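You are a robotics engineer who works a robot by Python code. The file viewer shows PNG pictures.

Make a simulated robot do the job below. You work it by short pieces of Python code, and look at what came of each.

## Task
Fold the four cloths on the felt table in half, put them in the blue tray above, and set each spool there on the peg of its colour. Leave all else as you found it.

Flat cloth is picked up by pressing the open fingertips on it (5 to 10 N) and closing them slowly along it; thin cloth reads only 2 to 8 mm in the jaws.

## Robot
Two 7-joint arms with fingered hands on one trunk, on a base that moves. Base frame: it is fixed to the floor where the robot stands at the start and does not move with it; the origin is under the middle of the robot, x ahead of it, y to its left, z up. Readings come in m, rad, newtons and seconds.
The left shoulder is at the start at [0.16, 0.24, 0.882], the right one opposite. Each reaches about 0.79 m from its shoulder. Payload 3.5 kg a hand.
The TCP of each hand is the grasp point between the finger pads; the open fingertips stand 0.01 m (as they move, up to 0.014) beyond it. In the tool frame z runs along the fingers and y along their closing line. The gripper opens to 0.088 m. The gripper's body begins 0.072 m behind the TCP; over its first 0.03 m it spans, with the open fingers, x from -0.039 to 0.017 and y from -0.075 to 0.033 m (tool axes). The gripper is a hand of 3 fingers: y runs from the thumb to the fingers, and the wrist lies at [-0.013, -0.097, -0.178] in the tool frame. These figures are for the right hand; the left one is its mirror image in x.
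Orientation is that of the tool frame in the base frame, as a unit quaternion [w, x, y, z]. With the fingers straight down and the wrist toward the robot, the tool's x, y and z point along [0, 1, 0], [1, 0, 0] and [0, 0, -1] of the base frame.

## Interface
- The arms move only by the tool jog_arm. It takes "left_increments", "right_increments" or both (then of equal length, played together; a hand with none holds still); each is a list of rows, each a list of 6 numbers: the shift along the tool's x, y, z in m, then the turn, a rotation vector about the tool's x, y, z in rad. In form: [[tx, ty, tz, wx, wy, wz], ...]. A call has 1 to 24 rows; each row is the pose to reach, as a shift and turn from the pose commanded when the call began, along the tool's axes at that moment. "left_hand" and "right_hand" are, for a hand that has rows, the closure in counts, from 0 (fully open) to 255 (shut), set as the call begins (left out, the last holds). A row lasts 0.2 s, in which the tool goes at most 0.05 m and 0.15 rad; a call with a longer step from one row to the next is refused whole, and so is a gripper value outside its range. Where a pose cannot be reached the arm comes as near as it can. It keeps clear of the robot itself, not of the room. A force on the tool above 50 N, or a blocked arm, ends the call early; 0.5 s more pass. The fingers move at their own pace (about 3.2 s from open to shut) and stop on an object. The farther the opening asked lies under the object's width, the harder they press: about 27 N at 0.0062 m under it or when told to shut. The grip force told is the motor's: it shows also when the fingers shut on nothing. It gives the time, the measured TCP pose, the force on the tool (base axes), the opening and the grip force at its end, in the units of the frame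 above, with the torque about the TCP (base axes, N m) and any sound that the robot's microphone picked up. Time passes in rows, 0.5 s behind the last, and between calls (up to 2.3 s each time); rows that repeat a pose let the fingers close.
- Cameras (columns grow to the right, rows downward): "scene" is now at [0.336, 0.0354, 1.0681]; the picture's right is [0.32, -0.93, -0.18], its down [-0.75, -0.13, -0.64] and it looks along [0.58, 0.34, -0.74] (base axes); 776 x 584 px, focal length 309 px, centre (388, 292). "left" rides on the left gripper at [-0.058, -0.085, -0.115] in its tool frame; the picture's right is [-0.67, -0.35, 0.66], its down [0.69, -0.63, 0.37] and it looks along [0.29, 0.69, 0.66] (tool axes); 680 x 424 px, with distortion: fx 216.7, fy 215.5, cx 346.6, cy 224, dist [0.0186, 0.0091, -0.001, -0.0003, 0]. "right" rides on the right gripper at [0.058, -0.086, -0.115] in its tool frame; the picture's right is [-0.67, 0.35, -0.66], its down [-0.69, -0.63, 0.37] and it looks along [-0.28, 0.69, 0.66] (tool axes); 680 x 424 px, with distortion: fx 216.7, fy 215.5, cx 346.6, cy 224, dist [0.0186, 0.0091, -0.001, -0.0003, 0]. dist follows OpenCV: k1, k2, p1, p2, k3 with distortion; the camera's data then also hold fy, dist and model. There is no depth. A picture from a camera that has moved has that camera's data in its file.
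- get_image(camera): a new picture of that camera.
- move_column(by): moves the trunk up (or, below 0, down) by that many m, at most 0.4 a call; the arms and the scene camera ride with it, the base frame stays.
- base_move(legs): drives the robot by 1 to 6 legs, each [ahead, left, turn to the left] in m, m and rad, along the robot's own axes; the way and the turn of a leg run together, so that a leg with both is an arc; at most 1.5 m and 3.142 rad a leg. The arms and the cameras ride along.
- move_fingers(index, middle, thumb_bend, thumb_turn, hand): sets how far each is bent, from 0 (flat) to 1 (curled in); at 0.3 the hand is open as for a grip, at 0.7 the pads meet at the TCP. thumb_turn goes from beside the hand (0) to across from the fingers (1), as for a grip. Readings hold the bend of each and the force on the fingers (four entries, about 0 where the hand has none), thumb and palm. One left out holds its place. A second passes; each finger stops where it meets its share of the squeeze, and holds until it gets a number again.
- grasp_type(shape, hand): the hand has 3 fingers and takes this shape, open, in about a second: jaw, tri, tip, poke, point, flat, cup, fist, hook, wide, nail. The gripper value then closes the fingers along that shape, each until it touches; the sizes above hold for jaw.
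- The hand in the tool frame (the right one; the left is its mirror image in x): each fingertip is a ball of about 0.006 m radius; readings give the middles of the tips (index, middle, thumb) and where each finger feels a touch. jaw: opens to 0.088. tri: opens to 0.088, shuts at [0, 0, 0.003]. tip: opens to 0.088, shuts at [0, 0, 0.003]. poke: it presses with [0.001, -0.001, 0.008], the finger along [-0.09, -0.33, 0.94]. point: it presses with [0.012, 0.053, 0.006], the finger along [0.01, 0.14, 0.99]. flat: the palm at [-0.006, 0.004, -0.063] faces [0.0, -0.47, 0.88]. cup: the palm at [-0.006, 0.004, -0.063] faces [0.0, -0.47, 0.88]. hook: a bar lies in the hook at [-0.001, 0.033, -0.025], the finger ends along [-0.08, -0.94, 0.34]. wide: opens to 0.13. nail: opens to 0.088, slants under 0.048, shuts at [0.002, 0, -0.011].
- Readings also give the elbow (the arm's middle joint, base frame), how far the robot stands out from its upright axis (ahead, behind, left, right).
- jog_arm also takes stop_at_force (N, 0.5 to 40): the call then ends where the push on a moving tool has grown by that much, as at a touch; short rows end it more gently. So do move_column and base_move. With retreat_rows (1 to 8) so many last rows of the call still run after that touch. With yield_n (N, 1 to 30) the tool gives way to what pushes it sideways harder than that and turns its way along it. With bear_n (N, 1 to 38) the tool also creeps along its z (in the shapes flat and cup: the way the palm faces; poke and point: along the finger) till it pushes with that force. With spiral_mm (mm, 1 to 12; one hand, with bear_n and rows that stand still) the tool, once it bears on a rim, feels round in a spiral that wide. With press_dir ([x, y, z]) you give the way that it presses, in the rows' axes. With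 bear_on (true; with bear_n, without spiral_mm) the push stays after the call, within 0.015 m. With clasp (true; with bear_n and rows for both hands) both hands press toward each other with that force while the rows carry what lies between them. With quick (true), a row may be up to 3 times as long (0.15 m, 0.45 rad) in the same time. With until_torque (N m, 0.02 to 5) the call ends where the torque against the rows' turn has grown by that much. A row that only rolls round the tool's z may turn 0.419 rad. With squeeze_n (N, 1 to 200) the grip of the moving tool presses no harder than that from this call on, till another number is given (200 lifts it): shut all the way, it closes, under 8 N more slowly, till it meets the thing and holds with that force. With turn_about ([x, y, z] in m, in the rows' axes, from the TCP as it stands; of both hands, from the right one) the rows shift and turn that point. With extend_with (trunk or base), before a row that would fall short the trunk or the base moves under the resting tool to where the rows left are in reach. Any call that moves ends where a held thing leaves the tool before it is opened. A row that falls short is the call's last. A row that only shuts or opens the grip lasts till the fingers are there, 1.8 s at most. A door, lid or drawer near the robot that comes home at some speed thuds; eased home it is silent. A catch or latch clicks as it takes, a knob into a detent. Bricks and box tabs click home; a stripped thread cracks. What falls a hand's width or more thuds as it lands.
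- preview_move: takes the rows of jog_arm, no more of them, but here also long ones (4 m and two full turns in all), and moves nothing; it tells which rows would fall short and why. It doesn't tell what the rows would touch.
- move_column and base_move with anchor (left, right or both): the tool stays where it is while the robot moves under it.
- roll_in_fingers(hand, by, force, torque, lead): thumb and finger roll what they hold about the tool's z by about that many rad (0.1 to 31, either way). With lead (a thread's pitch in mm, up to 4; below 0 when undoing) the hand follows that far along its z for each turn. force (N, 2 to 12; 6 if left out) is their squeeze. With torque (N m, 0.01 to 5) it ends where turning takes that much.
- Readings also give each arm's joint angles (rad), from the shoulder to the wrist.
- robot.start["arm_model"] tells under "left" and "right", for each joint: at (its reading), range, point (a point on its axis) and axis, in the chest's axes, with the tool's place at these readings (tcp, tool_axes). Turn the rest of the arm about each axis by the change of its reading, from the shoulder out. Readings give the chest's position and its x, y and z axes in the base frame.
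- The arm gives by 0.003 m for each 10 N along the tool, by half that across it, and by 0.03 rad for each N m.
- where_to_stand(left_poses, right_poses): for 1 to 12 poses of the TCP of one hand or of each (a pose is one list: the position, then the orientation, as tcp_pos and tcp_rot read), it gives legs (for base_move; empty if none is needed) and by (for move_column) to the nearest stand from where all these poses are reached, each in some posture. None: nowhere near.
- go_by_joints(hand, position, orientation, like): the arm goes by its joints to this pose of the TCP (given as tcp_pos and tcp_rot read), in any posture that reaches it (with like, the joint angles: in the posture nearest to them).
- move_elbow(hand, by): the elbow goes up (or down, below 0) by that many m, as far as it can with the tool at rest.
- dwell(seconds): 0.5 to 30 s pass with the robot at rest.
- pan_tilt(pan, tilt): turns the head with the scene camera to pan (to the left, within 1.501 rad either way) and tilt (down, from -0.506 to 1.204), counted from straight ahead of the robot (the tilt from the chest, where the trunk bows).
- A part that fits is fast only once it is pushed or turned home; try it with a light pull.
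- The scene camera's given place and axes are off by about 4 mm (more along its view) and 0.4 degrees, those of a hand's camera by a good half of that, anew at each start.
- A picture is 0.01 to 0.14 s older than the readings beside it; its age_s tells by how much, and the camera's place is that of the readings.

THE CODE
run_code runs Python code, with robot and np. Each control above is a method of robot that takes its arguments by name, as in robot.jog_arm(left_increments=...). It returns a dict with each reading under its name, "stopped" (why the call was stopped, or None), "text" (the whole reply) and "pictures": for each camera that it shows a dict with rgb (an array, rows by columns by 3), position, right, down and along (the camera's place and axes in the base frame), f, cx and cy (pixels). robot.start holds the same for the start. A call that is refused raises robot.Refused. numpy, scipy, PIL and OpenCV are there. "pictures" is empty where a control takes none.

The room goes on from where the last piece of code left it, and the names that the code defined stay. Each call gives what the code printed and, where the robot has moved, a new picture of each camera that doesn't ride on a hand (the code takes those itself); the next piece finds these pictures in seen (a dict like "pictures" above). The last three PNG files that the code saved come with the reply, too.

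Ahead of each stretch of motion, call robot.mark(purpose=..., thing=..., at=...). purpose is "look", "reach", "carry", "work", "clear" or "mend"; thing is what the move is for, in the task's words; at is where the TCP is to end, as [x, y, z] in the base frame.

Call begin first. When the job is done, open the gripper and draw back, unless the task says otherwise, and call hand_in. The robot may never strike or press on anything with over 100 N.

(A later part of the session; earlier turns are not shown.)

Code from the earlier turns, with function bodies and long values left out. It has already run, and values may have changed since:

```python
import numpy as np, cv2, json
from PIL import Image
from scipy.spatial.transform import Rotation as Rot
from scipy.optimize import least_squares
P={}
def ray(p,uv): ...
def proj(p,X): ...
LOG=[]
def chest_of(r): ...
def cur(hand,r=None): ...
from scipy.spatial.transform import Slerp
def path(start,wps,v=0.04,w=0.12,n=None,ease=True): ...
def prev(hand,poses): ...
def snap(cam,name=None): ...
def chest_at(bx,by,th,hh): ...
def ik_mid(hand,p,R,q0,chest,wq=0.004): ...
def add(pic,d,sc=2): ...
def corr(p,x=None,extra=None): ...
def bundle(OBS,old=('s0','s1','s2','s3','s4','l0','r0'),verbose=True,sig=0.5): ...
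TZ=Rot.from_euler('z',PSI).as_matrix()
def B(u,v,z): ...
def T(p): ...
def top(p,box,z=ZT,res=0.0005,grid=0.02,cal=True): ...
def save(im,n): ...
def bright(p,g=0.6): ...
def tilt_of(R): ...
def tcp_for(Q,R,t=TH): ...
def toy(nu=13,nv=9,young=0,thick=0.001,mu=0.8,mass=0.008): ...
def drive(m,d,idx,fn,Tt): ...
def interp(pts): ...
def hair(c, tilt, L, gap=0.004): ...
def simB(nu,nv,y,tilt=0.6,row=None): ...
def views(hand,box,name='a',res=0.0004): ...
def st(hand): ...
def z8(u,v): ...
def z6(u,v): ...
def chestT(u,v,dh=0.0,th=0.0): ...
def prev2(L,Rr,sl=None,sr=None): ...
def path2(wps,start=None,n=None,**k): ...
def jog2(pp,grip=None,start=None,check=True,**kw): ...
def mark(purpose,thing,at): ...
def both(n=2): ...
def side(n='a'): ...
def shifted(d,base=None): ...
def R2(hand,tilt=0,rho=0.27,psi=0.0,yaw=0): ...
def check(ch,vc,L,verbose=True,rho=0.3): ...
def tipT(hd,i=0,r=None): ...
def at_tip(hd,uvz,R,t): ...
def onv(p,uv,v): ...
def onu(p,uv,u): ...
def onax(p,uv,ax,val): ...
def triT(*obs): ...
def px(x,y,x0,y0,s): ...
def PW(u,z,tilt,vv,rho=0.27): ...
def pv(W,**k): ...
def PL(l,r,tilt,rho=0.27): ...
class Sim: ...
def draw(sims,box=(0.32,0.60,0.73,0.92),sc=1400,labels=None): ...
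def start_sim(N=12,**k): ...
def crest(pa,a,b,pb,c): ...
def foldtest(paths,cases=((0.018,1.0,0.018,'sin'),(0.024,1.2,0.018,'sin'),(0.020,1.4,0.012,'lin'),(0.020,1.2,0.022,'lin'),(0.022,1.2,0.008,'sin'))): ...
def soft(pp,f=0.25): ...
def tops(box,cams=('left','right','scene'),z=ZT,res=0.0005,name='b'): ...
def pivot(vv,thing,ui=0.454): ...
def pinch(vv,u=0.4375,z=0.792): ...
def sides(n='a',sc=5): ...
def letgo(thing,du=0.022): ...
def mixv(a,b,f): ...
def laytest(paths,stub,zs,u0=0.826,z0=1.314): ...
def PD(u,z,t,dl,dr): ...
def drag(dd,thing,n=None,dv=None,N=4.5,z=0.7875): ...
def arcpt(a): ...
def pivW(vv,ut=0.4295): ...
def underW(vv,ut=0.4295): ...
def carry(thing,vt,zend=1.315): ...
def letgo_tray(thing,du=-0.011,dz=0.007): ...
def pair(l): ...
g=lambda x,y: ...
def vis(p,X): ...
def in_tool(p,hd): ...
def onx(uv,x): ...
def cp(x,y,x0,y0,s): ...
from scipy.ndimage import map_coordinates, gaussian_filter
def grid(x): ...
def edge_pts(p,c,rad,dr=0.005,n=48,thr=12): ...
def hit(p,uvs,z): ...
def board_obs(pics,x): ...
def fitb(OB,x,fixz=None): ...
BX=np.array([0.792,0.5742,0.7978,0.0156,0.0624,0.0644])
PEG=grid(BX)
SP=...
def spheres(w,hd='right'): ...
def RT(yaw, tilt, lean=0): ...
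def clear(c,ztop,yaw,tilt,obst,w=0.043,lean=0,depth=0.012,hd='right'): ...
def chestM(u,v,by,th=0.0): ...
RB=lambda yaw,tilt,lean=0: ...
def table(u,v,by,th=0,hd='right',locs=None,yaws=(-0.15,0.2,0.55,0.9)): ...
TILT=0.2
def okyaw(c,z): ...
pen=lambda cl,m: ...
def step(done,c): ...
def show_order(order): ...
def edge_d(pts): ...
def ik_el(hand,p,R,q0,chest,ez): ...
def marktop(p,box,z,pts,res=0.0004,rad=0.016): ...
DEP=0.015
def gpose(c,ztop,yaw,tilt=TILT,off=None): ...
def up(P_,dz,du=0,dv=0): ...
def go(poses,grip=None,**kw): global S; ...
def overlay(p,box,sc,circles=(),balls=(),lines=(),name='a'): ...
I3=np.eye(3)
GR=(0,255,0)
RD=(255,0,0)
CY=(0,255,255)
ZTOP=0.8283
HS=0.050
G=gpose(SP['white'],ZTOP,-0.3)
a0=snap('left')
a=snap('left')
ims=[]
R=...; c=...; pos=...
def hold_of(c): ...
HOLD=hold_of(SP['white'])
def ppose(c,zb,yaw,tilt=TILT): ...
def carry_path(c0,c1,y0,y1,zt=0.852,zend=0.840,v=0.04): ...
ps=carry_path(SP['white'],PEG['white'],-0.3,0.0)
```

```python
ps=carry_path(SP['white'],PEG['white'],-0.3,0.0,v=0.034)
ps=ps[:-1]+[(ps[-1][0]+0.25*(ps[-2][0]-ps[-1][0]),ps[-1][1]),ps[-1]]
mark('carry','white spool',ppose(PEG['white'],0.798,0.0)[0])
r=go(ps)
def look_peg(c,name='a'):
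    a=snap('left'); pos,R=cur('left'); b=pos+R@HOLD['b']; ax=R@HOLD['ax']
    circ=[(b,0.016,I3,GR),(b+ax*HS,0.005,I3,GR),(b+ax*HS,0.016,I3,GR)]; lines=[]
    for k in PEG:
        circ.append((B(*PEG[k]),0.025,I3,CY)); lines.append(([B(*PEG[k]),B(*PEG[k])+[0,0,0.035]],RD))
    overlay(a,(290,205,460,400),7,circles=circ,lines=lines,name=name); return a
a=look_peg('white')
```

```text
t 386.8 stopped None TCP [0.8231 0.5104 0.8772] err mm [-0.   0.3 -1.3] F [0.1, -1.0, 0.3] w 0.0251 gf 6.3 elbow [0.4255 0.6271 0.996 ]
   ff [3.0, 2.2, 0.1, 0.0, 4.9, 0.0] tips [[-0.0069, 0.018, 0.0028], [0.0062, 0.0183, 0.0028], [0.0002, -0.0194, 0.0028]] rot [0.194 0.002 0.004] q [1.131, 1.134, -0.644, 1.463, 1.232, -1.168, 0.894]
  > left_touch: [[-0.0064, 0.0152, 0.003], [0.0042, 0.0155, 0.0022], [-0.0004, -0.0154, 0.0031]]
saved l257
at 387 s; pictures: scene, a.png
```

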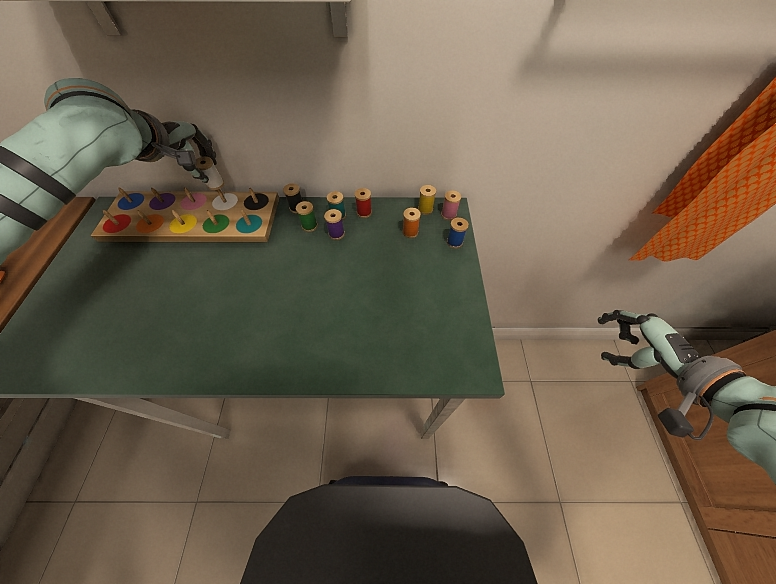

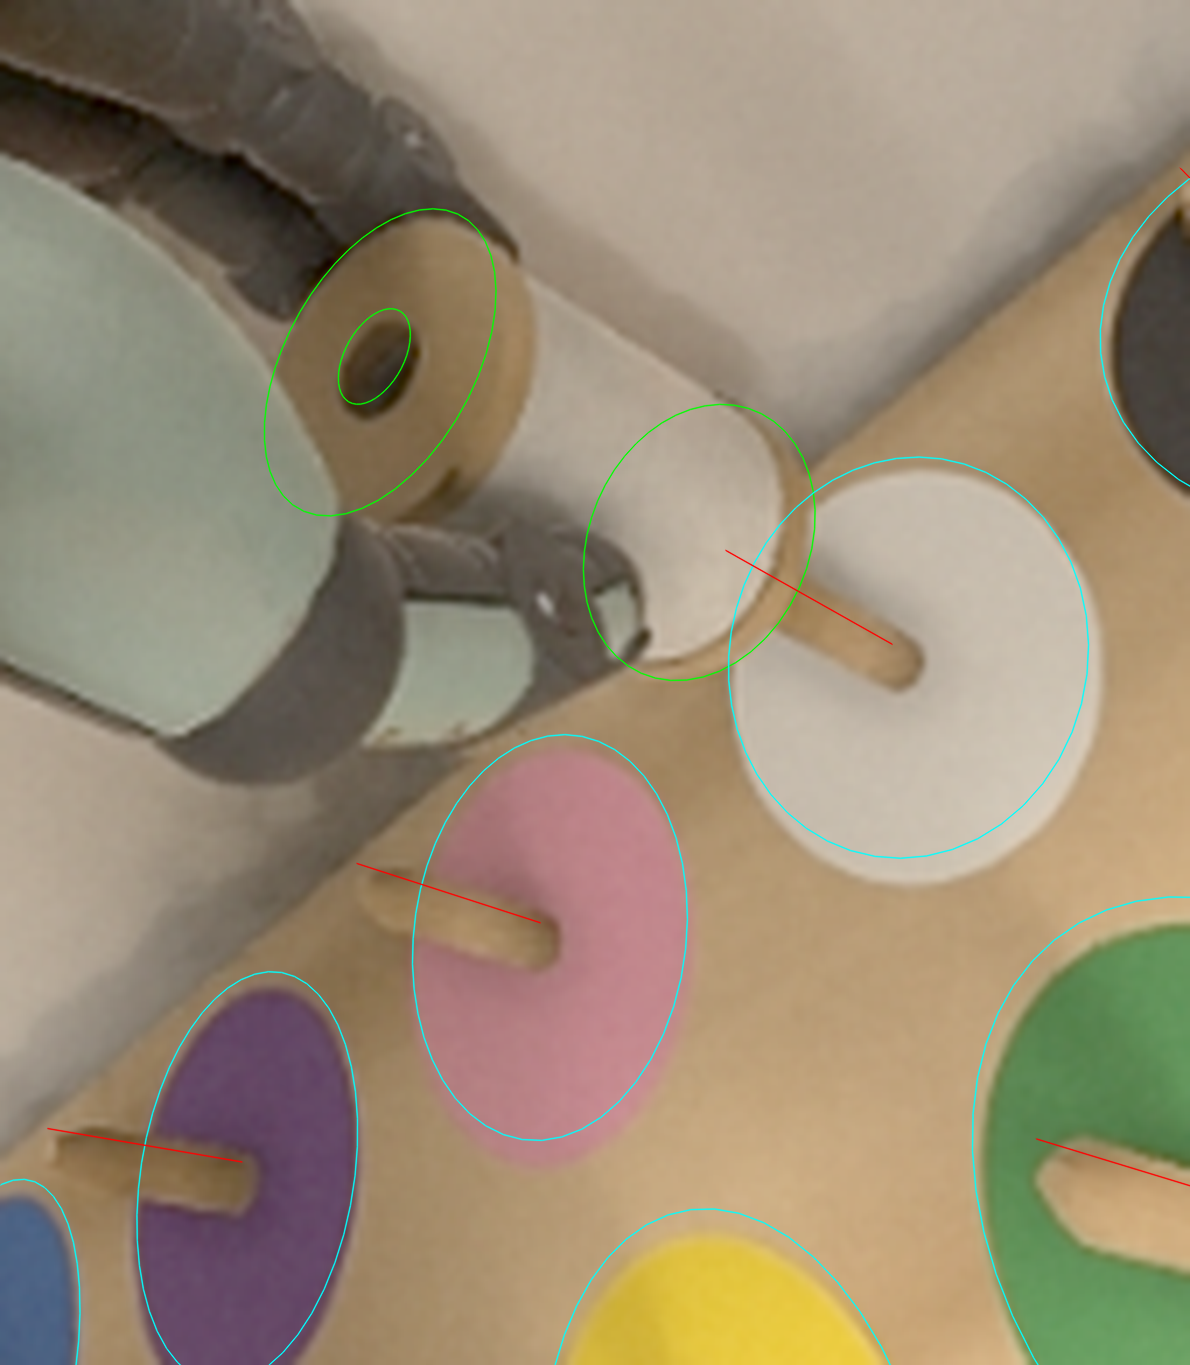

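```python
def fit_board(p,x=None,freez=True,verbose=True):
    x=(BX if x is None else x).copy(); pc=corr(p); o=T(pc['position'])
    for it,dr in enumerate((0.006,0.004)):
        G=grid(x); OB=[]
        for c in G:
            e=edge_pts(p,G[c],0.025,dr=dr,thr=14)
            if len(e)>10: OB.append((c,np.array([TZ.T@ray(pc,uv) for uv in e])))
        def f(y):
            xx=x.copy(); xx[:4]=y; G=grid(xx); res=[]
            for c,D in OB:
                X=o+D*((xx[2]-o[2])/D[:,2])[:,None]; res.append((np.linalg.norm(X[:,:2]-G[c][:2],axis=1)-0.025)*1000*min(1,0.2/np.linalg.norm(G[c]-o)))
            return np.r_[np.concatenate(res),(y[2]-BX[2])*(100 if freez else 1e5),(y[3]-BX[3])*300]
        s=least_squares(f,x[:4],loss='soft_l1',f_scale=0.3,x_scale=0.003); x[:4]=s.x
    if verbose: print('board',np.round(x,4),'med',round(float(np.median(np.abs(s.fun))),2),[(c,len(D)) for c,D in OB])
    return x
xb=fit_board(a); xb2=fit_board(a,freez=False)
for k in ('l249','l250','l252','l254','l231'):
    try: fit_board(P[k])
    except Exception as e: print(k,e)
# spool dims on the standing spool
c=SP['white']; p=P['l255']
overlay(p,(320,225,415,310),12,circles=[(B(*c,ZTOP),0.016,I3,GR),(B(*c,ZTOP),0.005,I3,GR),(B(*c,ZTOP-0.004),0.016,I3,RD),(B(*c,ZTOP-HS+0.004),0.0152,I3,RD),(B(*c,ZTOP-HS),0.016,I3,GR)]);
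```

```text
board [0.7892 0.5744 0.7984 0.0137 0.0624 0.0644] med 0.14 [('blue', 30), ('purple', 45), ('pink', 48), ('white', 47), ('black', 46), ('yellow', 21), ('green', 34), ('teal', 48)]
board [0.7895 0.5746 0.7978 0.0136 0.0624 0.0644] med 0.19 [('blue', 30), ('purple', 46), ('pink', 48), ('white', 46), ('black', 46), ('yellow', 22), ('green', 34), ('teal', 48)]
board [0.791  0.5762 0.7979 0.0151 0.0624 0.0644] med 0.05 [('blue', 18), ('purple', 44), ('pink', 45), ('white', 45), ('black', 31), ('yellow', 30), ('green', 46), ('teal', 47)]
board [0.7913 0.5765 0.798  0.0155 0.0624 0.0644] med 0.08 [('blue', 21), ('purple', 37), ('pink', 41), ('white', 39), ('black', 33), ('orange', 14), ('yellow', 33), ('green', 46), ('teal', 46)]
board [0.7917 0.5767 0.7979 0.0156 0.0624 0.0644] med 0.08 [('blue', 22), ('purple', 39), ('pink', 39), ('white', 41), ('black', 35), ('orange', 13), ('yellow', 35), ('green', 47), ('teal', 46)]
board [0.7896 0.5762 0.7985 0.0156 0.0624 0.0644] med 0.06 [('black', 35)]
board [0.7914 0.5769 0.7977 0.0152 0.0624 0.0644] med 0.05 [('white', 20), ('black', 46), ('teal', 26)]
at 387 s; pictures: a.png
```

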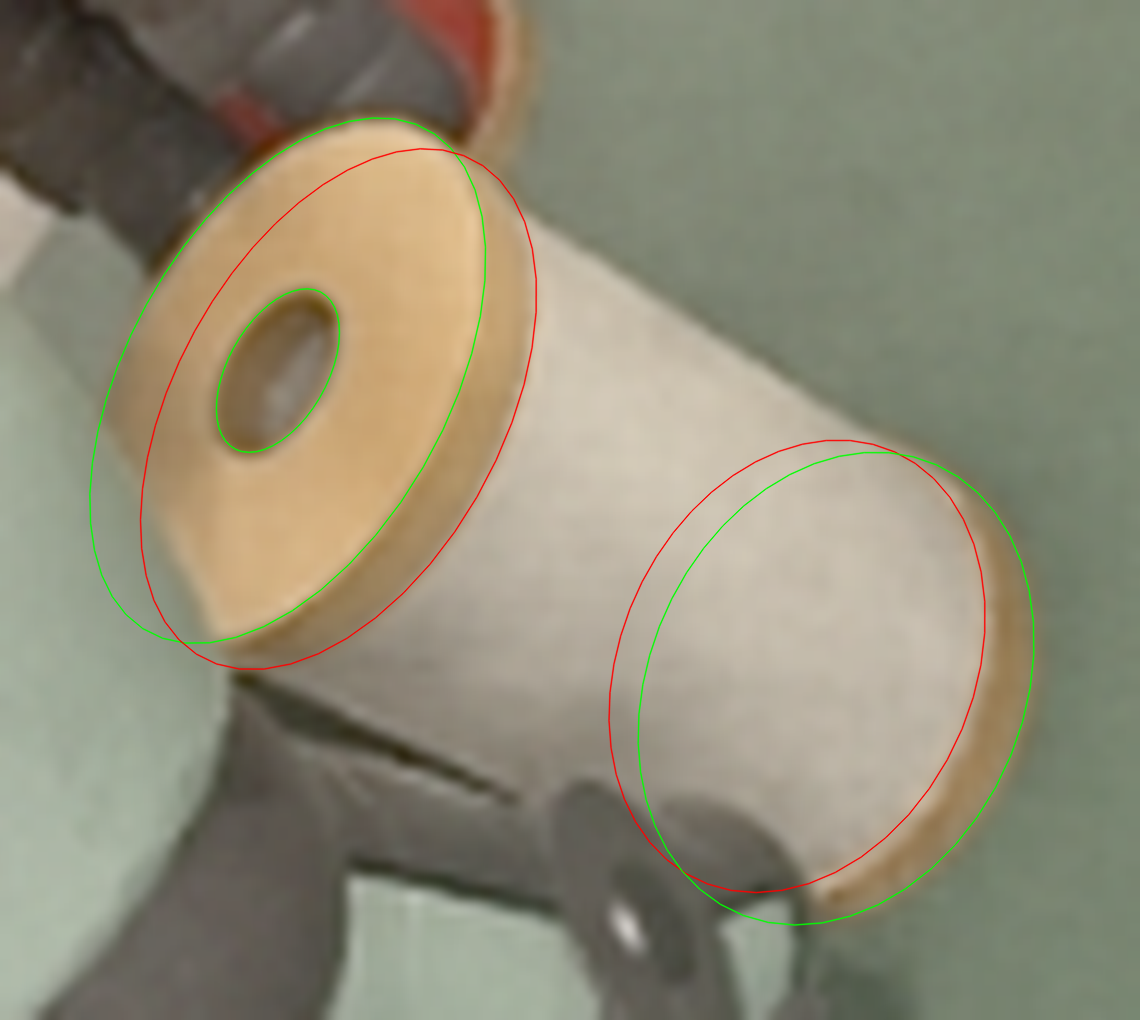

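```python
def frame(ax):
    ax=ax/np.linalg.norm(ax); e1=np.array([1.,0,0])-ax*ax[0]; e1/=np.linalg.norm(e1); return np.array([e1,np.cross(ax,e1),ax]).T
def spool_curves(b,ax,cam):
    """3-D points on the visible edges of a spool with bottom centre b"""
    F=frame(ax); d=F.T@(cam-b); a0=np.arctan2(d[1],d[0])
    circ=lambda z,r_,an: b+F[:,2]*z+r_*(np.outer(np.cos(a0+an),F[:,0])+np.outer(np.sin(a0+an),F[:,1]))
    cs=[('hole',circ(HS,0.005,np.linspace(0,2*np.pi,25))),('flange',circ(HS-0.0036,0.016,np.linspace(-0.5,1.0,16))),
        ('foot',circ(0.0036,0.0155,np.linspace(-0.5,1.2,24))),('rim',circ(HS,0.016,np.linspace(1.7,3.2,14)))]
    at=np.arccos(0.0155/np.hypot(d[0],d[1]))
    cs.append(('side',np.vstack([circ(z,0.0155,np.array([at])) for z in np.linspace(0.008,0.036,14)])))
    return cs
def fit_spool(p,b,ax,verbose=True,axial=0.0006):
    pc=corr(p); cam=np.array(pc['position']); im=gaussian_filter(p['rgb'].astype(float),(0.6,0.6,0)); F=frame(ax)
    def pose(x): return b+F@x[:3], F@np.array([x[3],x[4],1.])
    def pts(x):
        out=[];nr=[];nm=[]
        for n_,X in spool_curves(*pose(x),cam):
            uv=proj(pc,X).reshape(-1,2); t=np.gradient(uv,axis=0); t/=np.linalg.norm(t,axis=1)[:,None]
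            out.append(uv); nr.append(t[:,::-1]*[1,-1]); nm+=[n_]*len(uv)
        return np.vstack(out),np.vstack(nr),np.array(nm)
    x=np.zeros(5)
    for half in (3.0,2.0,1.5):
        uv,nr,nm=pts(x); ss=np.linspace(-half,half,25)
        Q=uv[:,None,:]+nr[:,None,:]*ss[None,:,None]
        pr=np.stack([map_coordinates(im[...,k],[Q[...,1],Q[...,0]],order=3) for k in range(3)],-1)
        g=np.linalg.norm(np.gradient(pr,ss,axis=1),axis=2); k=g.argmax(1); ok=(k>0)&(k<24)&(g.max(1)>4)
        tg=uv+nr*ss[k][:,None]
        def f(y):
            e=((pts(y)[0]-tg)*nr).sum(1)[ok]; return np.r_[e/0.3,(y[2]+(y[3]**2+y[4]**2)*0)/axial,y[3:]/0.1]
        s=least_squares(f,x,loss='soft_l1',x_scale=[.001,.001,.001,.02,.02]); x=s.x
    bb,aa=pose(x); aa/=np.linalg.norm(aa)
    if verbose: print('spool bottom',np.round(T(bb),4),'lean',np.round(TZ.T@aa,3)[:2],'shift mm',np.round(1000*TZ.T@(bb-b),1),'rms',round(float(np.sqrt(np.mean(s.fun[:-3]**2))*0.3),2),{n_:int(ok[nm==n_].sum()) for n_ in set(nm)})
    return bb,aa
def draw_spool(p,bb,aa,box=(315,220,420,320),sc=9,name='a',extra=()):
    return overlay(p,box,sc,lines=[(X,GR) for _,X in spool_curves(bb,aa,np.array(corr(p)['position']))]+list(extra),name=name)
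ims=[]
for k in ('l255','l256','l257'):
    p=P[k]; pos,R=cur('left',p['S']); bb,aa=fit_spool(p,pos+R@HOLD['b'],R@HOLD['ax']); ims.append(draw_spool(p,bb,aa,sc=6,name=None))
save(np.hstack(ims),'a')
print(grid(xb)['white'])
```

```text
spool bottom [0.7389 0.2371 0.7787] lean [-0.008 -0.007] shift mm [-0.3  0.6  0.5] rms 0.23 {np.str_('foot'): 24, np.str_('hole'): 25, np.str_('rim'): 14, np.str_('side'): 14, np.str_('flange'): 15}
spool bottom [0.7386 0.2372 0.7795] lean [-0.045 -0.008] shift mm [-0.6  0.6  1.2] rms 0.25 {np.str_('foot'): 24, np.str_('hole'): 25, np.str_('rim'): 14, np.str_('side'): 14, np.str_('flange'): 15}
spool bottom [0.8255 0.5122 0.839 ] lean [-0.072 -0.037] shift mm [1.5 1.5 0.3] rms 0.14 {np.str_('foot'): 24, np.str_('hole'): 25, np.str_('rim'): 14, np.str_('side'): 14, np.str_('flange'): 16}
[0.8212 0.5104 0.7984]
at 387 s; pictures: a.png
```

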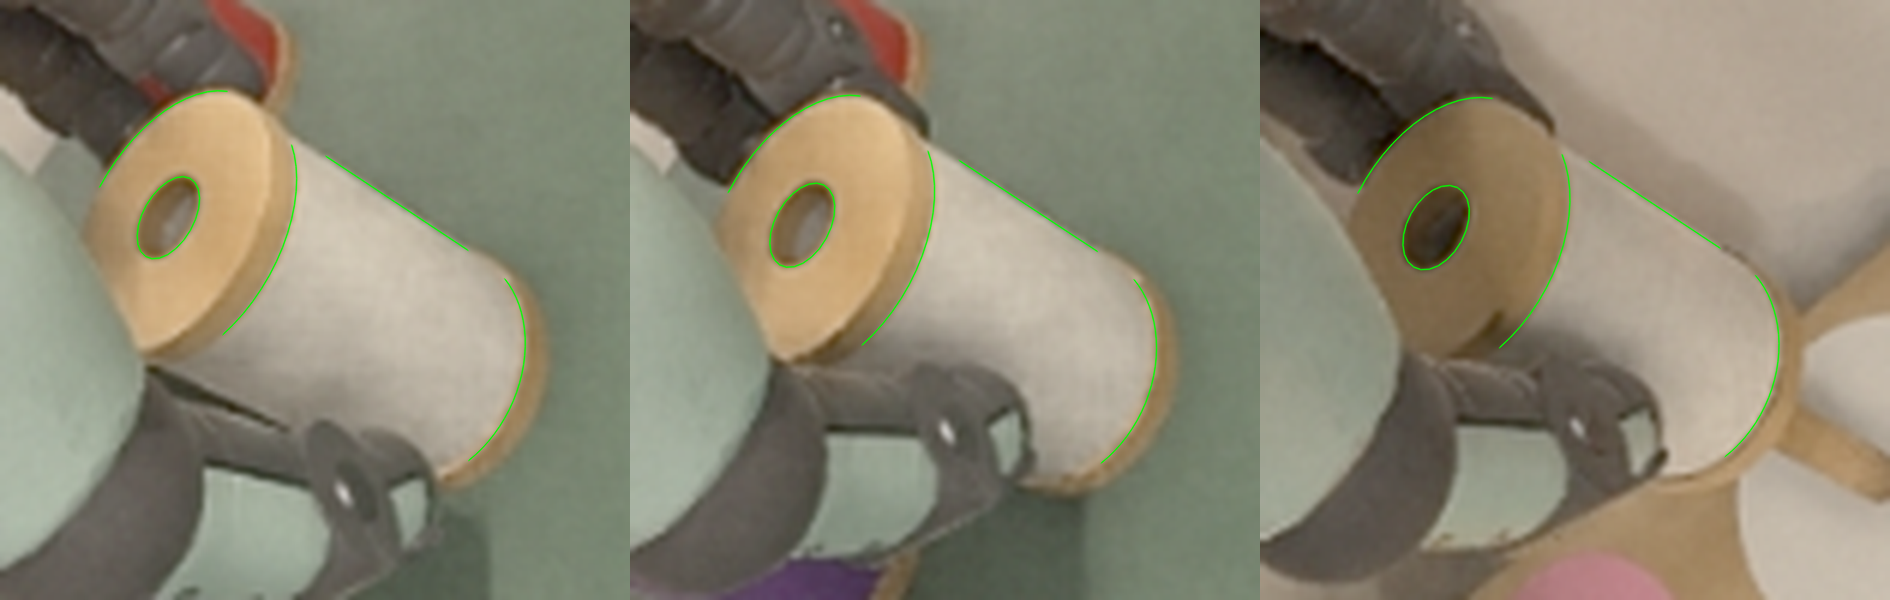

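```python
def update_hold(p,**k):
    pos,R=cur('left',p['S']); bb,aa=fit_spool(p,pos+R@HOLD['b'],R@HOLD['ax'],**k)
    aa=aa+TZ@np.array([0.006,0.005,0]); aa/=np.linalg.norm(aa)
    HOLD['b']=R.T@(bb-pos); HOLD['ax']=R.T@aa; return bb,aa
def upright(R):
    aa=R@HOLD['ax']; w=np.cross(aa,[0,0,1.]); return Rot.from_rotvec(w/max(np.linalg.norm(w),1e-9)*np.arcsin(np.linalg.norm(w))).as_matrix()@R
def insert_path(c,zb):
    R=upright(cur('left')[1]); z0=(cur('left')[0]+cur('left')[1]@HOLD['b'])[2]
    zs=[z0-0.001,0.8365,0.832,0.826,0.818,0.810,0.803,zb+0.001,zb]
    return [(B(c[0],c[1],z)-R@HOLD['b'],R) for z in zs]
update_hold(P['l257'])
BX=xb.copy(); PEG=grid(BX)
ps=insert_path(PEG['white'],0.7988)
print(np.round(tilt_of(ps[-1][1]),3),T(ps[-1][0]))
mark('carry','white spool',ps[-1][0])
r=go(ps,stop_at_force=6)
a=snap('left'); pos,R=cur('left'); bb,aa=fit_spool(a,pos+R@HOLD['b'],R@HOLD['ax'],axial=0.002)
look_peg('white');
```

```text
spool bottom [0.8255 0.5122 0.839 ] lean [-0.072 -0.037] shift mm [1.5 1.5 0.3] rms 0.14 {np.str_('foot'): 24, np.str_('hole'): 25, np.str_('rim'): 14, np.str_('side'): 14, np.str_('flange'): 16}
[ 0.128 -0.03   0.009] [0.8214 0.5099 0.8371]
t 389.3 stopped None TCP [0.8213 0.5092 0.8372] err mm [-0.1 -0.7  0.1] F [-0.9, -0.1, -0.3] w 0.0258 gf 5.5 elbow [0.4282 0.62   0.981 ]
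   ff [2.8, 2.5, 0.0, 0.1, 5.2, 0.0] tips [[-0.0082, 0.0179, 0.0029], [0.0062, 0.0183, 0.0028], [0.0014, -0.0203, 0.0021]] rot [ 0.129 -0.035  0.012] q [1.101, 1.087, -0.66, 1.389, 1.262, -1.133, 0.845]
  > left_touch: [[-0.0062, 0.0141, 0.0031], [0.0047, 0.0157, 0.0032], [0.0004, -0.0158, 0.0031]]
saved l258
spool bottom [0.8211 0.5101 0.7993] lean [ 0.001 -0.011] shift mm [-0.2  0.5  0.4] rms 0.19 {np.str_('foot'): 22, np.str_('hole'): 25, np.str_('rim'): 13, np.str_('side'): 13, np.str_('flange'): 15}
saved l259
at 389 s; pictures: scene, a.png
```

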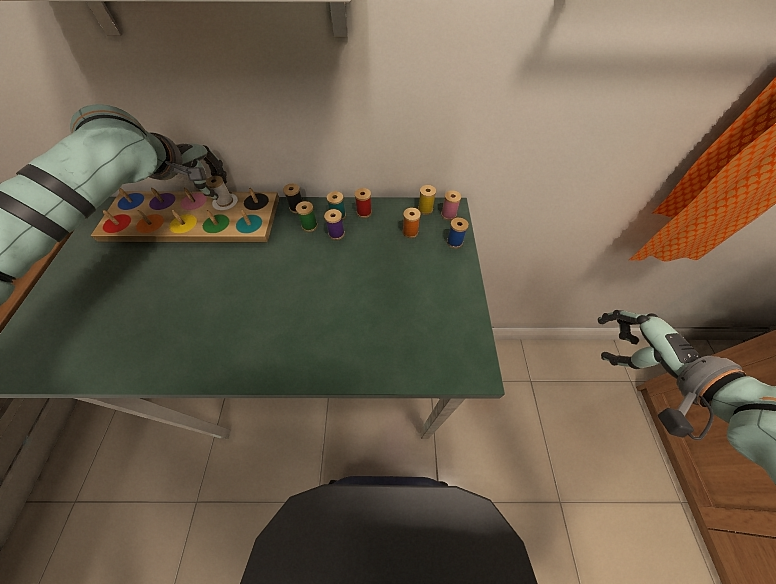

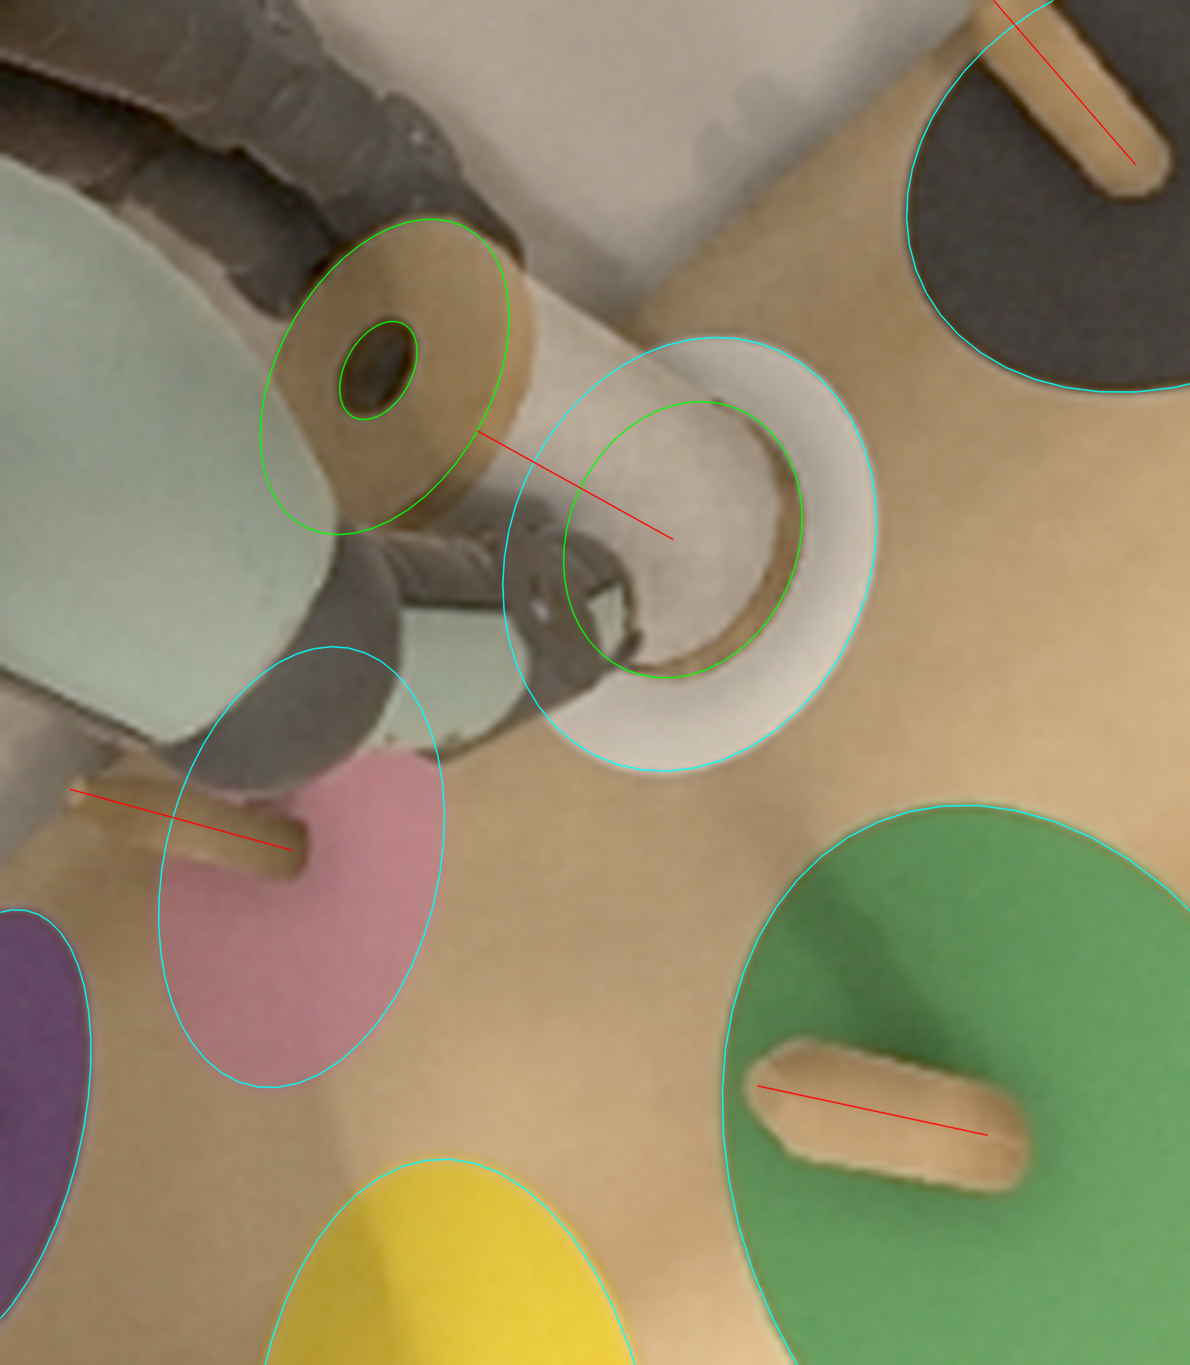

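```python
def fit_standing(p,c,verbose=True):
    """hole centre of a standing spool from one picture, at the known top height"""
    c=np.array(SP[c] if isinstance(c,str) else c,float)
    for it in range(3):
        e=edge_pts(p,np.r_[c,ZTOP],0.005,dr=0.0042,n=24,thr=20)
        if len(e)<10: return None
        X=hit(p,e,ZTOP)[:,:2]
        s=least_squares(lambda y:(np.linalg.norm(X-y[:2],axis=1)-y[2])*1000,np.r_[c,0.005],loss='soft_l1',f_scale=0.3,x_scale=0.001); c=s.x[:2]
    return np.round(s.x,4),len(e)
for k in ('l254','l257','l258'):
    print(k,{c:fit_standing(P[k],c) for c in ('black','green','teal','purple','red','orange','blue')})
save(np.vstack([marktop(P[k],(0.72,0.87,0.2,0.42),ZTOP,SP.values(),res=0.00025) for k in ('l254','l257')]),'a')
```

```text
l254 {'black': (array([0.8282, 0.3694, 0.0048]), 24), 'green': (array([0.7764, 0.3349, 0.005 ]), 24), 'teal': None, 'purple': None, 'red': None, 'orange': (array([0.763 , 0.1309, 0.005 ]), 24), 'blue': (array([0.7385, 0.0443, 0.0049]), 24)}
l257 {'black': (array([0.8269, 0.3674, 0.0047]), 18), 'green': None, 'teal': None, 'purple': None, 'red': None, 'orange': None, 'blue': None}
l258 {'black': (array([0.827 , 0.3671, 0.0048]), 24), 'green': None, 'teal': None, 'purple': None, 'red': None, 'orange': None, 'blue': None}
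at 389 s; pictures: a.png
```

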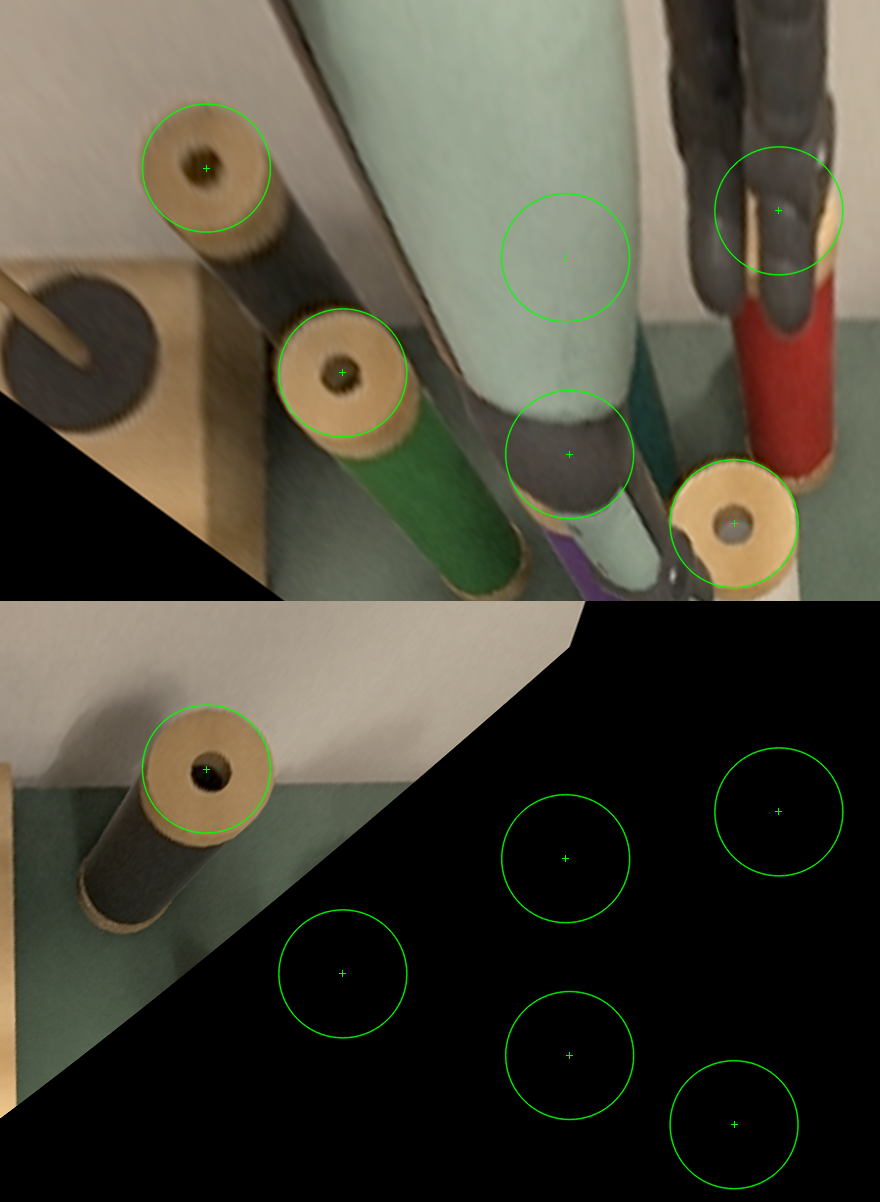

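```python
SP['black']=(0.8275,0.3683); SP['green']=(0.7765,0.3346)
placed=[]; OFF=np.array([0,-0.0005,0.003])
def obstacles(skip=()):
    ob=[(*SP[k],ZTOP,0.016) for k in SP if k not in placed and k not in skip]
    ob+=[(*PEG[k][:2],0.8488,0.016) if k in placed else (*PEG[k][:2],0.834,0.004) for k in PEG if ('p'+k) not in skip and not(k in placed and k in skip)]
    return ob
def path_clear(ps,w,skip=(),held=False,start=None):
    sp=spheres(w,'left'); ob=obstacles(skip); al=[start or cur('left')]+list(ps); mw=mo=mh=1
    for (pa,Ra),(pb,Rb) in zip(al[:-1],al[1:]):
        for t in (0.25,0.5,0.75,1):
            p=pa+(pb-pa)*t; R=Ra if t<0.5 else Rb; X=(p+sp[:,:3]@R.T)@TZ
            mw=min(mw,(0.877-0.012*(X[:,1]-0.24)-X[:,0]-sp[:,3]).min())
            for (ou,ov,oz,orad) in ob:
                dr=np.maximum(np.hypot(X[:,0]-ou,X[:,1]-ov)-orad,0); dz=np.maximum(X[:,2]-oz,0); mo=min(mo,(np.hypot(dr,dz)-sp[:,3]).min())
                if held:
                    b=T(p+R@HOLD['b']); mh=min(mh,np.hypot(max(np.hypot(b[0]-ou,b[1]-ov)-orad-0.016,0),max(b[2]-oz,0)))
    return dict(wall=round(mw*1000,1),fingers=round(mo*1000,1),held=round(mh*1000,1))
def release(c,grip=134):
    p0=cur('left')
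    ps=[p0]*3+[up(p0,0.008),up(p0,0.022),up(p0,0.036,-0.002)]
    mark('clear',c+' spool',ps[-1][0]); r=go(ps,grip=grip); placed.append(c); return r
def reach_path(c,yaw,tilt,start=None,zt=0.878,v=0.038):
    p0=start or cur('left'); G=gpose(SP[c],ZTOP,yaw,tilt); a_=T(p0[0]); g=T(G[0]); d=g[:2]-a_[:2]; L=np.linalg.norm(d); e=d/L
    sl=Slerp([0,1],Rot.from_matrix([p0[1],G[1]])); Rs=lambda s_: sl(np.clip(s_/(L-0.02),0,1)).as_matrix()
    bow=np.array([-0.008,0]) if g[0]>0.80 else np.zeros(2)
    W=[(B(*(a_[:2]+e*0.03+bow*0.6),zt+0.003),Rs(0.03))]
    if L>0.12: W.append((B(*(a_[:2]+e*(L-0.05)+bow),zt-0.002),Rs(L-0.05)))
    W+=[(B(*(a_[:2]+e*(L-0.008)+bow*0.2),0.862),G[1]),up(G,0.033)]
    ps=path(p0,W,v=v,w=0.11)
    return ps+[up(G,dz) for dz in (0.023,0.012,0.004,0)],G
p0=cur('left'); st0=up(p0,0.036,-0.002); placed=['white']
ps,G=reach_path('black',-0.25,0.15,start=st0); print(len(ps),path_clear(ps,0.0415,start=st0),path_clear(ps,0.0415,skip=('black',),start=st0)); print(np.round([T(p_) for p_,_ in ps],3)); placed=[]
```

```text
9 {'wall': np.float64(7.3), 'fingers': np.float64(3.6), 'held': 1000} {'wall': np.float64(7.3), 'fingers': np.float64(18.5), 'held': 1000}
[[0.817 0.485 0.881]
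 [0.816 0.452 0.88 ]
 [0.817 0.416 0.876]
 [0.824 0.384 0.866]
 [0.828 0.368 0.849]
 [0.828 0.368 0.839]
 [0.828 0.368 0.828]
 [0.828 0.368 0.82 ]
 [0.828 0.368 0.816]]
at 389 s; pictures: none, as the robot has not moved
```

```python
def reach(c,yaw,tilt,**k):
    ps,G=reach_path(c,yaw,tilt,**k); cl=path_clear(ps,0.0415,skip=(c,)); print(c,len(ps),cl,'own',path_clear(ps,0.0415)['fingers'])
    assert cl['wall']>5 and cl['fingers']>4
    mark('reach',c+' spool',G[0]); r=go(ps)
    a=snap('left'); fs=fit_standing(a,c); print('seen at',fs,'planned',SP[c])
    pos,R=cur('left'); cc=fs[0][:2] if fs else SP[c]
    print('axis in tool mm',np.round(1000*R.T@(B(cc[0],cc[1],ZTOP-DEP)-pos),1))
    overlay(a,(290,200,440,350),7,circles=[(B(*cc,ZTOP),0.016,I3,GR),(B(*cc,ZTOP),0.005,I3,GR),(B(*cc,ZTOP-HS),0.016,I3,GR)],balls=[(pos+R@np.array(t),0.006,RD) for t in S['left_fingertips']])
    return a,cc
release('white')
a,cc=reach('black',-0.25,0.15)
```

```text
t 392.0 stopped None TCP [0.8166 0.5098 0.8711] err mm [-2.8  0.6 -2.1] F [-10.8, -1.0, -2.9] w 0.0423 gf 0.1 elbow [0.4274 0.625  0.996 ]
   ff [0.0, 11.0, 0.0, 0.0, 0.0, 0.1] tips [[-0.0082, 0.0273, 0.0028], [0.0081, 0.029, 0.0038], [-0.0001, -0.0266, 0.0031]] rot [ 0.132 -0.038  0.014] q [1.14, 1.127, -0.644, 1.429, 1.319, -1.206, 0.874]
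  > left_touch: [-, [0.0085, 0.0533, -0.0297], -]
black 9 {'wall': np.float64(7.3), 'fingers': np.float64(18.6), 'held': 1000} own 3.6
t 394.3 stopped None TCP [0.8215 0.3656 0.826 ] err mm [-6.  -2.7  9.7] F [-28.4, -1.4, 11.8] w 0.0414 gf 0.1 elbow [0.4647 0.5701 0.957 ]
   ff [0.0, 28.2, 0.0, 0.1, 0.0, 0.1] tips [[-0.0082, 0.0273, 0.0028], [0.0061, 0.0265, 0.0032], [-0.0001, -0.0266, 0.0031]] rot [ 0.197  0.013 -0.262] q [1.183, 0.883, -0.766, 1.456, 1.108, -1.098, 0.827]
  > left_touch: [-, [0.0078, 0.0521, -0.0279], -]
saved l260
seen at (array([0.8278, 0.3686, 0.0049]), 24) planned (0.8275, 0.3683)
axis in tool mm [ 4.3  2.7 13.6]
at 394 s; pictures: scene, a.png
```

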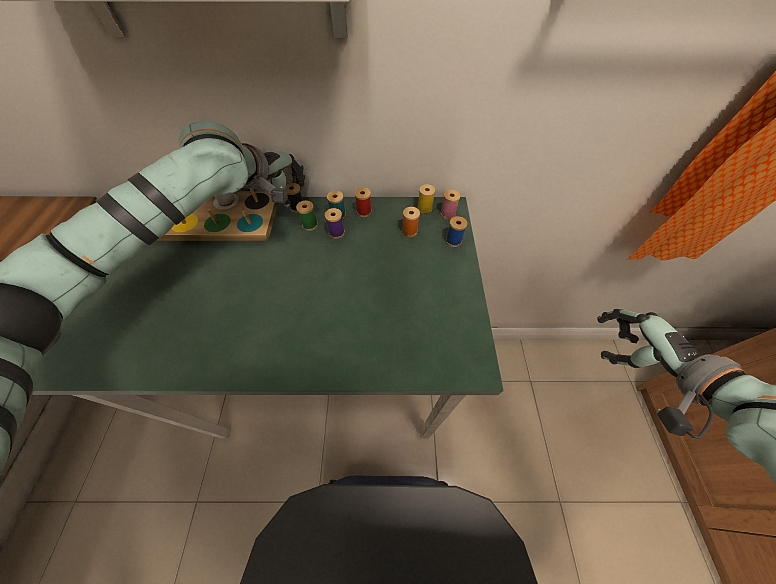

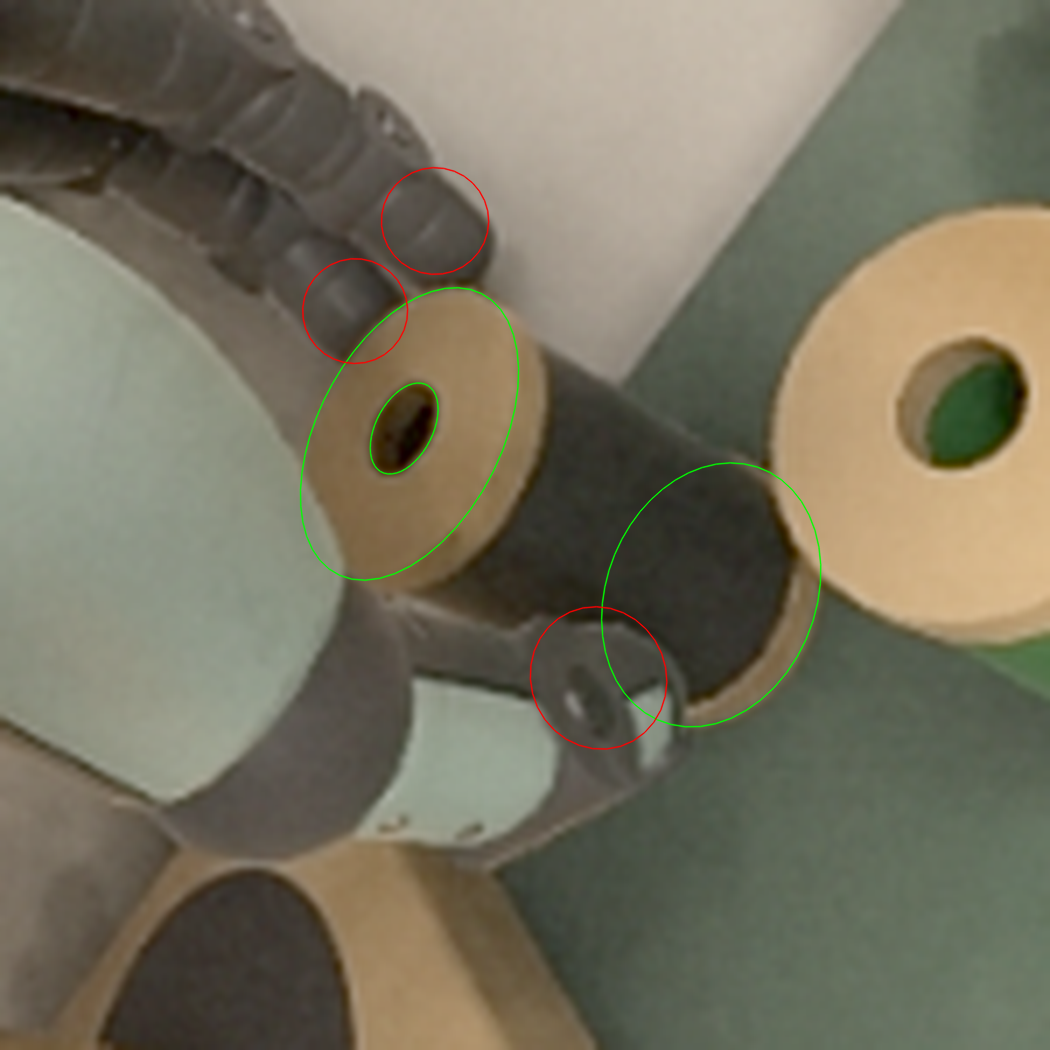

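```python
print(robot.preview_move(left_increments=[[0]*6])['text'])
for r in LOG[-2:]:
    pos,R=cur('left',r); print(r.get('left_touch'), [l for l in r['text'].split('\n') if 'touch' in l])
for r,t in zip(LOG[-2:],([0.0085,0.0533,-0.0297],[0.0078,0.0521,-0.0279])):
    pos,R=cur('left',r); print(T(pos+R@np.array(t)), r['robot x, y, heading'], r['chest position'])
pos,R=cur('left'); print([T(pos+R@np.array(t)) for t in S['left_fingertips']])
```

```text
every row is in reach
left fingertips at the last pose, as now bent (base frame): [[0.834, 0.396, 0.819], [0.837, 0.41, 0.819], [0.784, 0.415, 0.811]]
[None, [0.0085, 0.0533, -0.0297], None] ['left_touch: [-, [0.0085, 0.0533, -0.0297], -]']
[None, [0.0078, 0.0521, -0.0279], None] ['left_touch: [-, [0.0078, 0.0521, -0.0279], -]']
[0.8654 0.5201 0.9072] [0.1116, 0.1706, 0.059] [0.1654, 0.1747, 1.0563]
[0.8675 0.361  0.8636] [0.1115, 0.1706, 0.059] [0.1602, 0.1732, 1.0555]
[array([0.8458, 0.3506, 0.8285]), array([0.8488, 0.3646, 0.8281]), array([0.7969, 0.3721, 0.8178])]
at 394 s; pictures: scene
```

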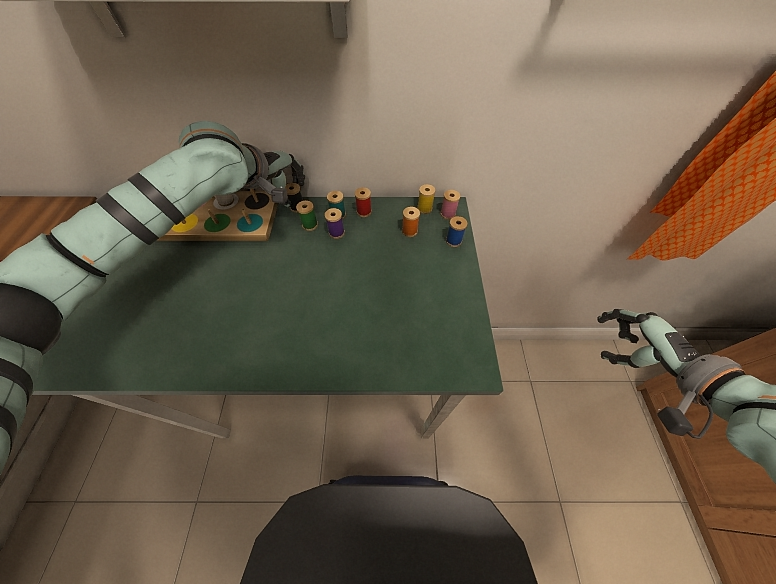

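```python
o,f=in_tool(P['l260'],'left')
def onx(uv,x): d=f(uv); return np.round(o+d*(x-o[0])/d[0],4)
for n,xy,x in[('idx PIP',(245,25),-0.0155),('idx DIP',(392,127),-0.015),('mid PIP',(115,145),0.0),('mid DIP',(245,205),0.0)]: print(n,onx(cp(*xy,290,200,7),x))
WALL=lambda v: 0.867-0.0125*(v-0.36)
def spheres(w,hd='left'):
    y0=w/2+0.006; k=y0-0.027
    ch=[[(0.007,y0,0.004,.0065),(0.007,y0+0.006,-0.008,.008),(0.008,0.037+0.45*k,-0.030,.009),(0.006,0.027,-0.066,.012)],
        [(-0.007,y0,0.004,.0065),(-0.008,y0+0.009,-0.008,.008),(-0.010,0.045+0.41*k,-0.030,.009),(-0.015,0.030,-0.066,.012)],
        [(0,-y0-0.003,0.006,.004),(0,-y0,0.003,.0065),(0,-y0-0.010,-0.0145,.0095),(0,-0.041-0.4*k,-0.039,.014),(0,-0.05,-0.08,.022)],
        [(-0.029,0.023,-0.08,.010),(-0.029,0.015,-0.10,.012),(-0.027,-0.06,-0.10,.014)],[(0.007,0.023,-0.08,.010),(0.007,0.015,-0.10,.012)],
        [(-0.012,-0.04,-0.115,.038),(-0.013,-0.097,-0.178,.06)],[(0.058,-0.086,-0.115,.03),(0.05,-0.10,-0.14,.03)]]
    out=[]
    for c in ch:
        c=np.array(c)
        for a_,b_ in zip(c[:-1],c[1:]): out+=[a_+(b_-a_)*t for t in np.linspace(0,1,4)]
    out=np.array(out)
    if hd=='left': out[:,0]*=-1
    return out
def clear2(c,ztop,R,obst,w=0.041):
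    sp=spheres(w); p=np.r_[c[:2],ztop-DEP]-R@OFF; X=p+sp[:,:3]@R.T
    wall=(WALL(X[:,1])-X[:,0]-sp[:,3]).min()
    ob=np.array(obst); dr=np.maximum(np.hypot(X[:,None,0]-ob[:,0],X[:,None,1]-ob[:,1])-ob[:,3],0); dz=np.maximum(X[:,None,2]-ob[:,2],0)
    return wall,(np.hypot(dr,dz)-sp[:,3:4]).min()
print('model check', clear2(SP['black'],ZTOP,RT(-0.25,0.15),obstacles(('black',))), clear2(PEG['white'],0.8488,RT(0.01,0.13,-0.035),obstacles(('white',)),w=0.042))
ch=chest_of(LOG[-3]); qn=np.array(LOG[-3]['left_joint angles'])
YW=np.round(np.arange(-1.6,0.81,0.2),2); print(' '*22,'     '.join('%5.1f'%y_ for y_ in YW))
for tilt,lean in[(0.15,0),(0.3,0),(0.1,0.2),(0.1,0.35),(0.2,0.35),(0.15,-0.25)]:
    for nm,c,zt,sk in[('s black',SP['black'],ZTOP,('black',)),('p black',PEG['black'],0.8488,('black','pblack'))]:
        row=[]
        for y_ in YW:
            R=RT(y_,tilt,lean); wl,m=clear2(c,zt,R,obstacles(sk)); q,e,mm=ik_mid('left',B(c[0],c[1],zt-0.012),TZ@R,qn,ch)
            row.append('%3d/%3d%s'%(wl*1000,min(m*1000,99),' ' if e<0.0015 and mm>0.3 else 'x'))
        print('%.2f %5.2f %8s'%(tilt,lean,nm),'  '.join(row))
print(np.round(RT(0,0,0.3)[:,2],2))
```

```text
idx PIP [-0.0155  0.0307 -0.0317]
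idx DIP [-0.015   0.0281 -0.0109]
mid PIP [ 0.      0.0259 -0.037 ]
mid DIP [ 0.      0.0264 -0.0196]
model check (np.float64(-0.010691584730592054), np.float64(0.018658979977048438)) (np.float64(-0.006045836272744012), np.float64(0.013999356599146811))
                        -1.6      -1.4      -1.2      -1.0      -0.8      -0.6      -0.4      -0.2      -0.0       0.2       0.4       0.6       0.8
0.15  0.00  s black -38/ 17x  -14/ 17x   -1/ 21     0/ 28    -4/ 36    -7/ 32   -10/ 24   -10/ 16    -9/  8    -6/  1    -2/ -3     0/ -4     2/ -2 
0.15  0.00  p black -34/ -1x   -9/  0x    2/  3     3/ 10     0/ 18    -3/ 26    -5/ 20    -6/ 15    -5/ 13    -2/ 15     1/ 19     3/ 21     6/ 15 
0.30  0.00  s black -39/  9x  -10/  9x    2/ 14     4/ 23     0/ 27    -2/ 30    -4/ 24    -4/ 15    -3/  6     0/ -1     2/ -6     3/ -9     6/ -6 
0.30  0.00  p black -35/ -6x   -6/ -5x    7/  0     8/  7     4/ 16     1/ 24     0/ 16     0/ 11     1/  9     3/ 10     6/ 16     8/ 22    10/ 16 
0.10  0.20  s black  -2/ 15    15/ 21    12/ 28     5/ 35     0/ 35    -5/ 27    -9/ 19   -10/ 12   -11/  5    -9/  0    -6/ -2    -5/ -2    -3/  1 
0.10  0.20  p black   2/  0x   19/  2    17/  8     9/ 15     3/ 23    -1/ 24    -4/ 18    -6/ 15    -6/ 15    -5/ 18    -2/ 23    -1/ 24     0/ 17 
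0.10  0.35  s black  24/ 11    21/ 18    15/ 25     9/ 32     3/ 30    -2/ 22    -6/ 14    -9/  7   -11/  1   -10/ -2    -8/ -4    -8/ -1    -8/  3 
0.10  0.35  p black  28/  0    26/  4    20/ 11    14/ 18     7/ 25     1/ 21    -2/ 17    -5/ 14    -6/ 15    -6/ 19    -4/ 24    -4/ 25    -3/ 19 
0.20  0.35  s black  23/ 13    21/ 19    16/ 25    10/ 31     5/ 30     0/ 22    -3/ 13    -5/  5    -7/ -1    -6/ -6    -5/ -7    -5/ -4    -4/  1 
0.20  0.35  p black  28/ -3    26/  2    20/  9    15/ 17    10/ 25     5/ 18     1/ 13    -1/ 11    -2/ 12    -2/ 16     0/ 22    -1/ 25     0/ 19 
0.15 -0.25  s black -82/ 21x  -58/ 16x  -31/ 16x  -18/ 19x  -14/ 25   -12/ 34   -13/ 28   -12/ 22   -10/ 14    -5/  6     0/  0     3/ -4     6/ -5 
0.15 -0.25  p black -78/  0x  -53/ -2x  -27/  0x  -14/  4x   -9/ 10    -8/ 18    -9/ 23    -8/ 17    -5/ 14    -1/ 13     4/ 16     7/ 17    11/ 10 
[ 0.    0.3  -0.96]
at 394 s; pictures: none, as the robot has not moved
```

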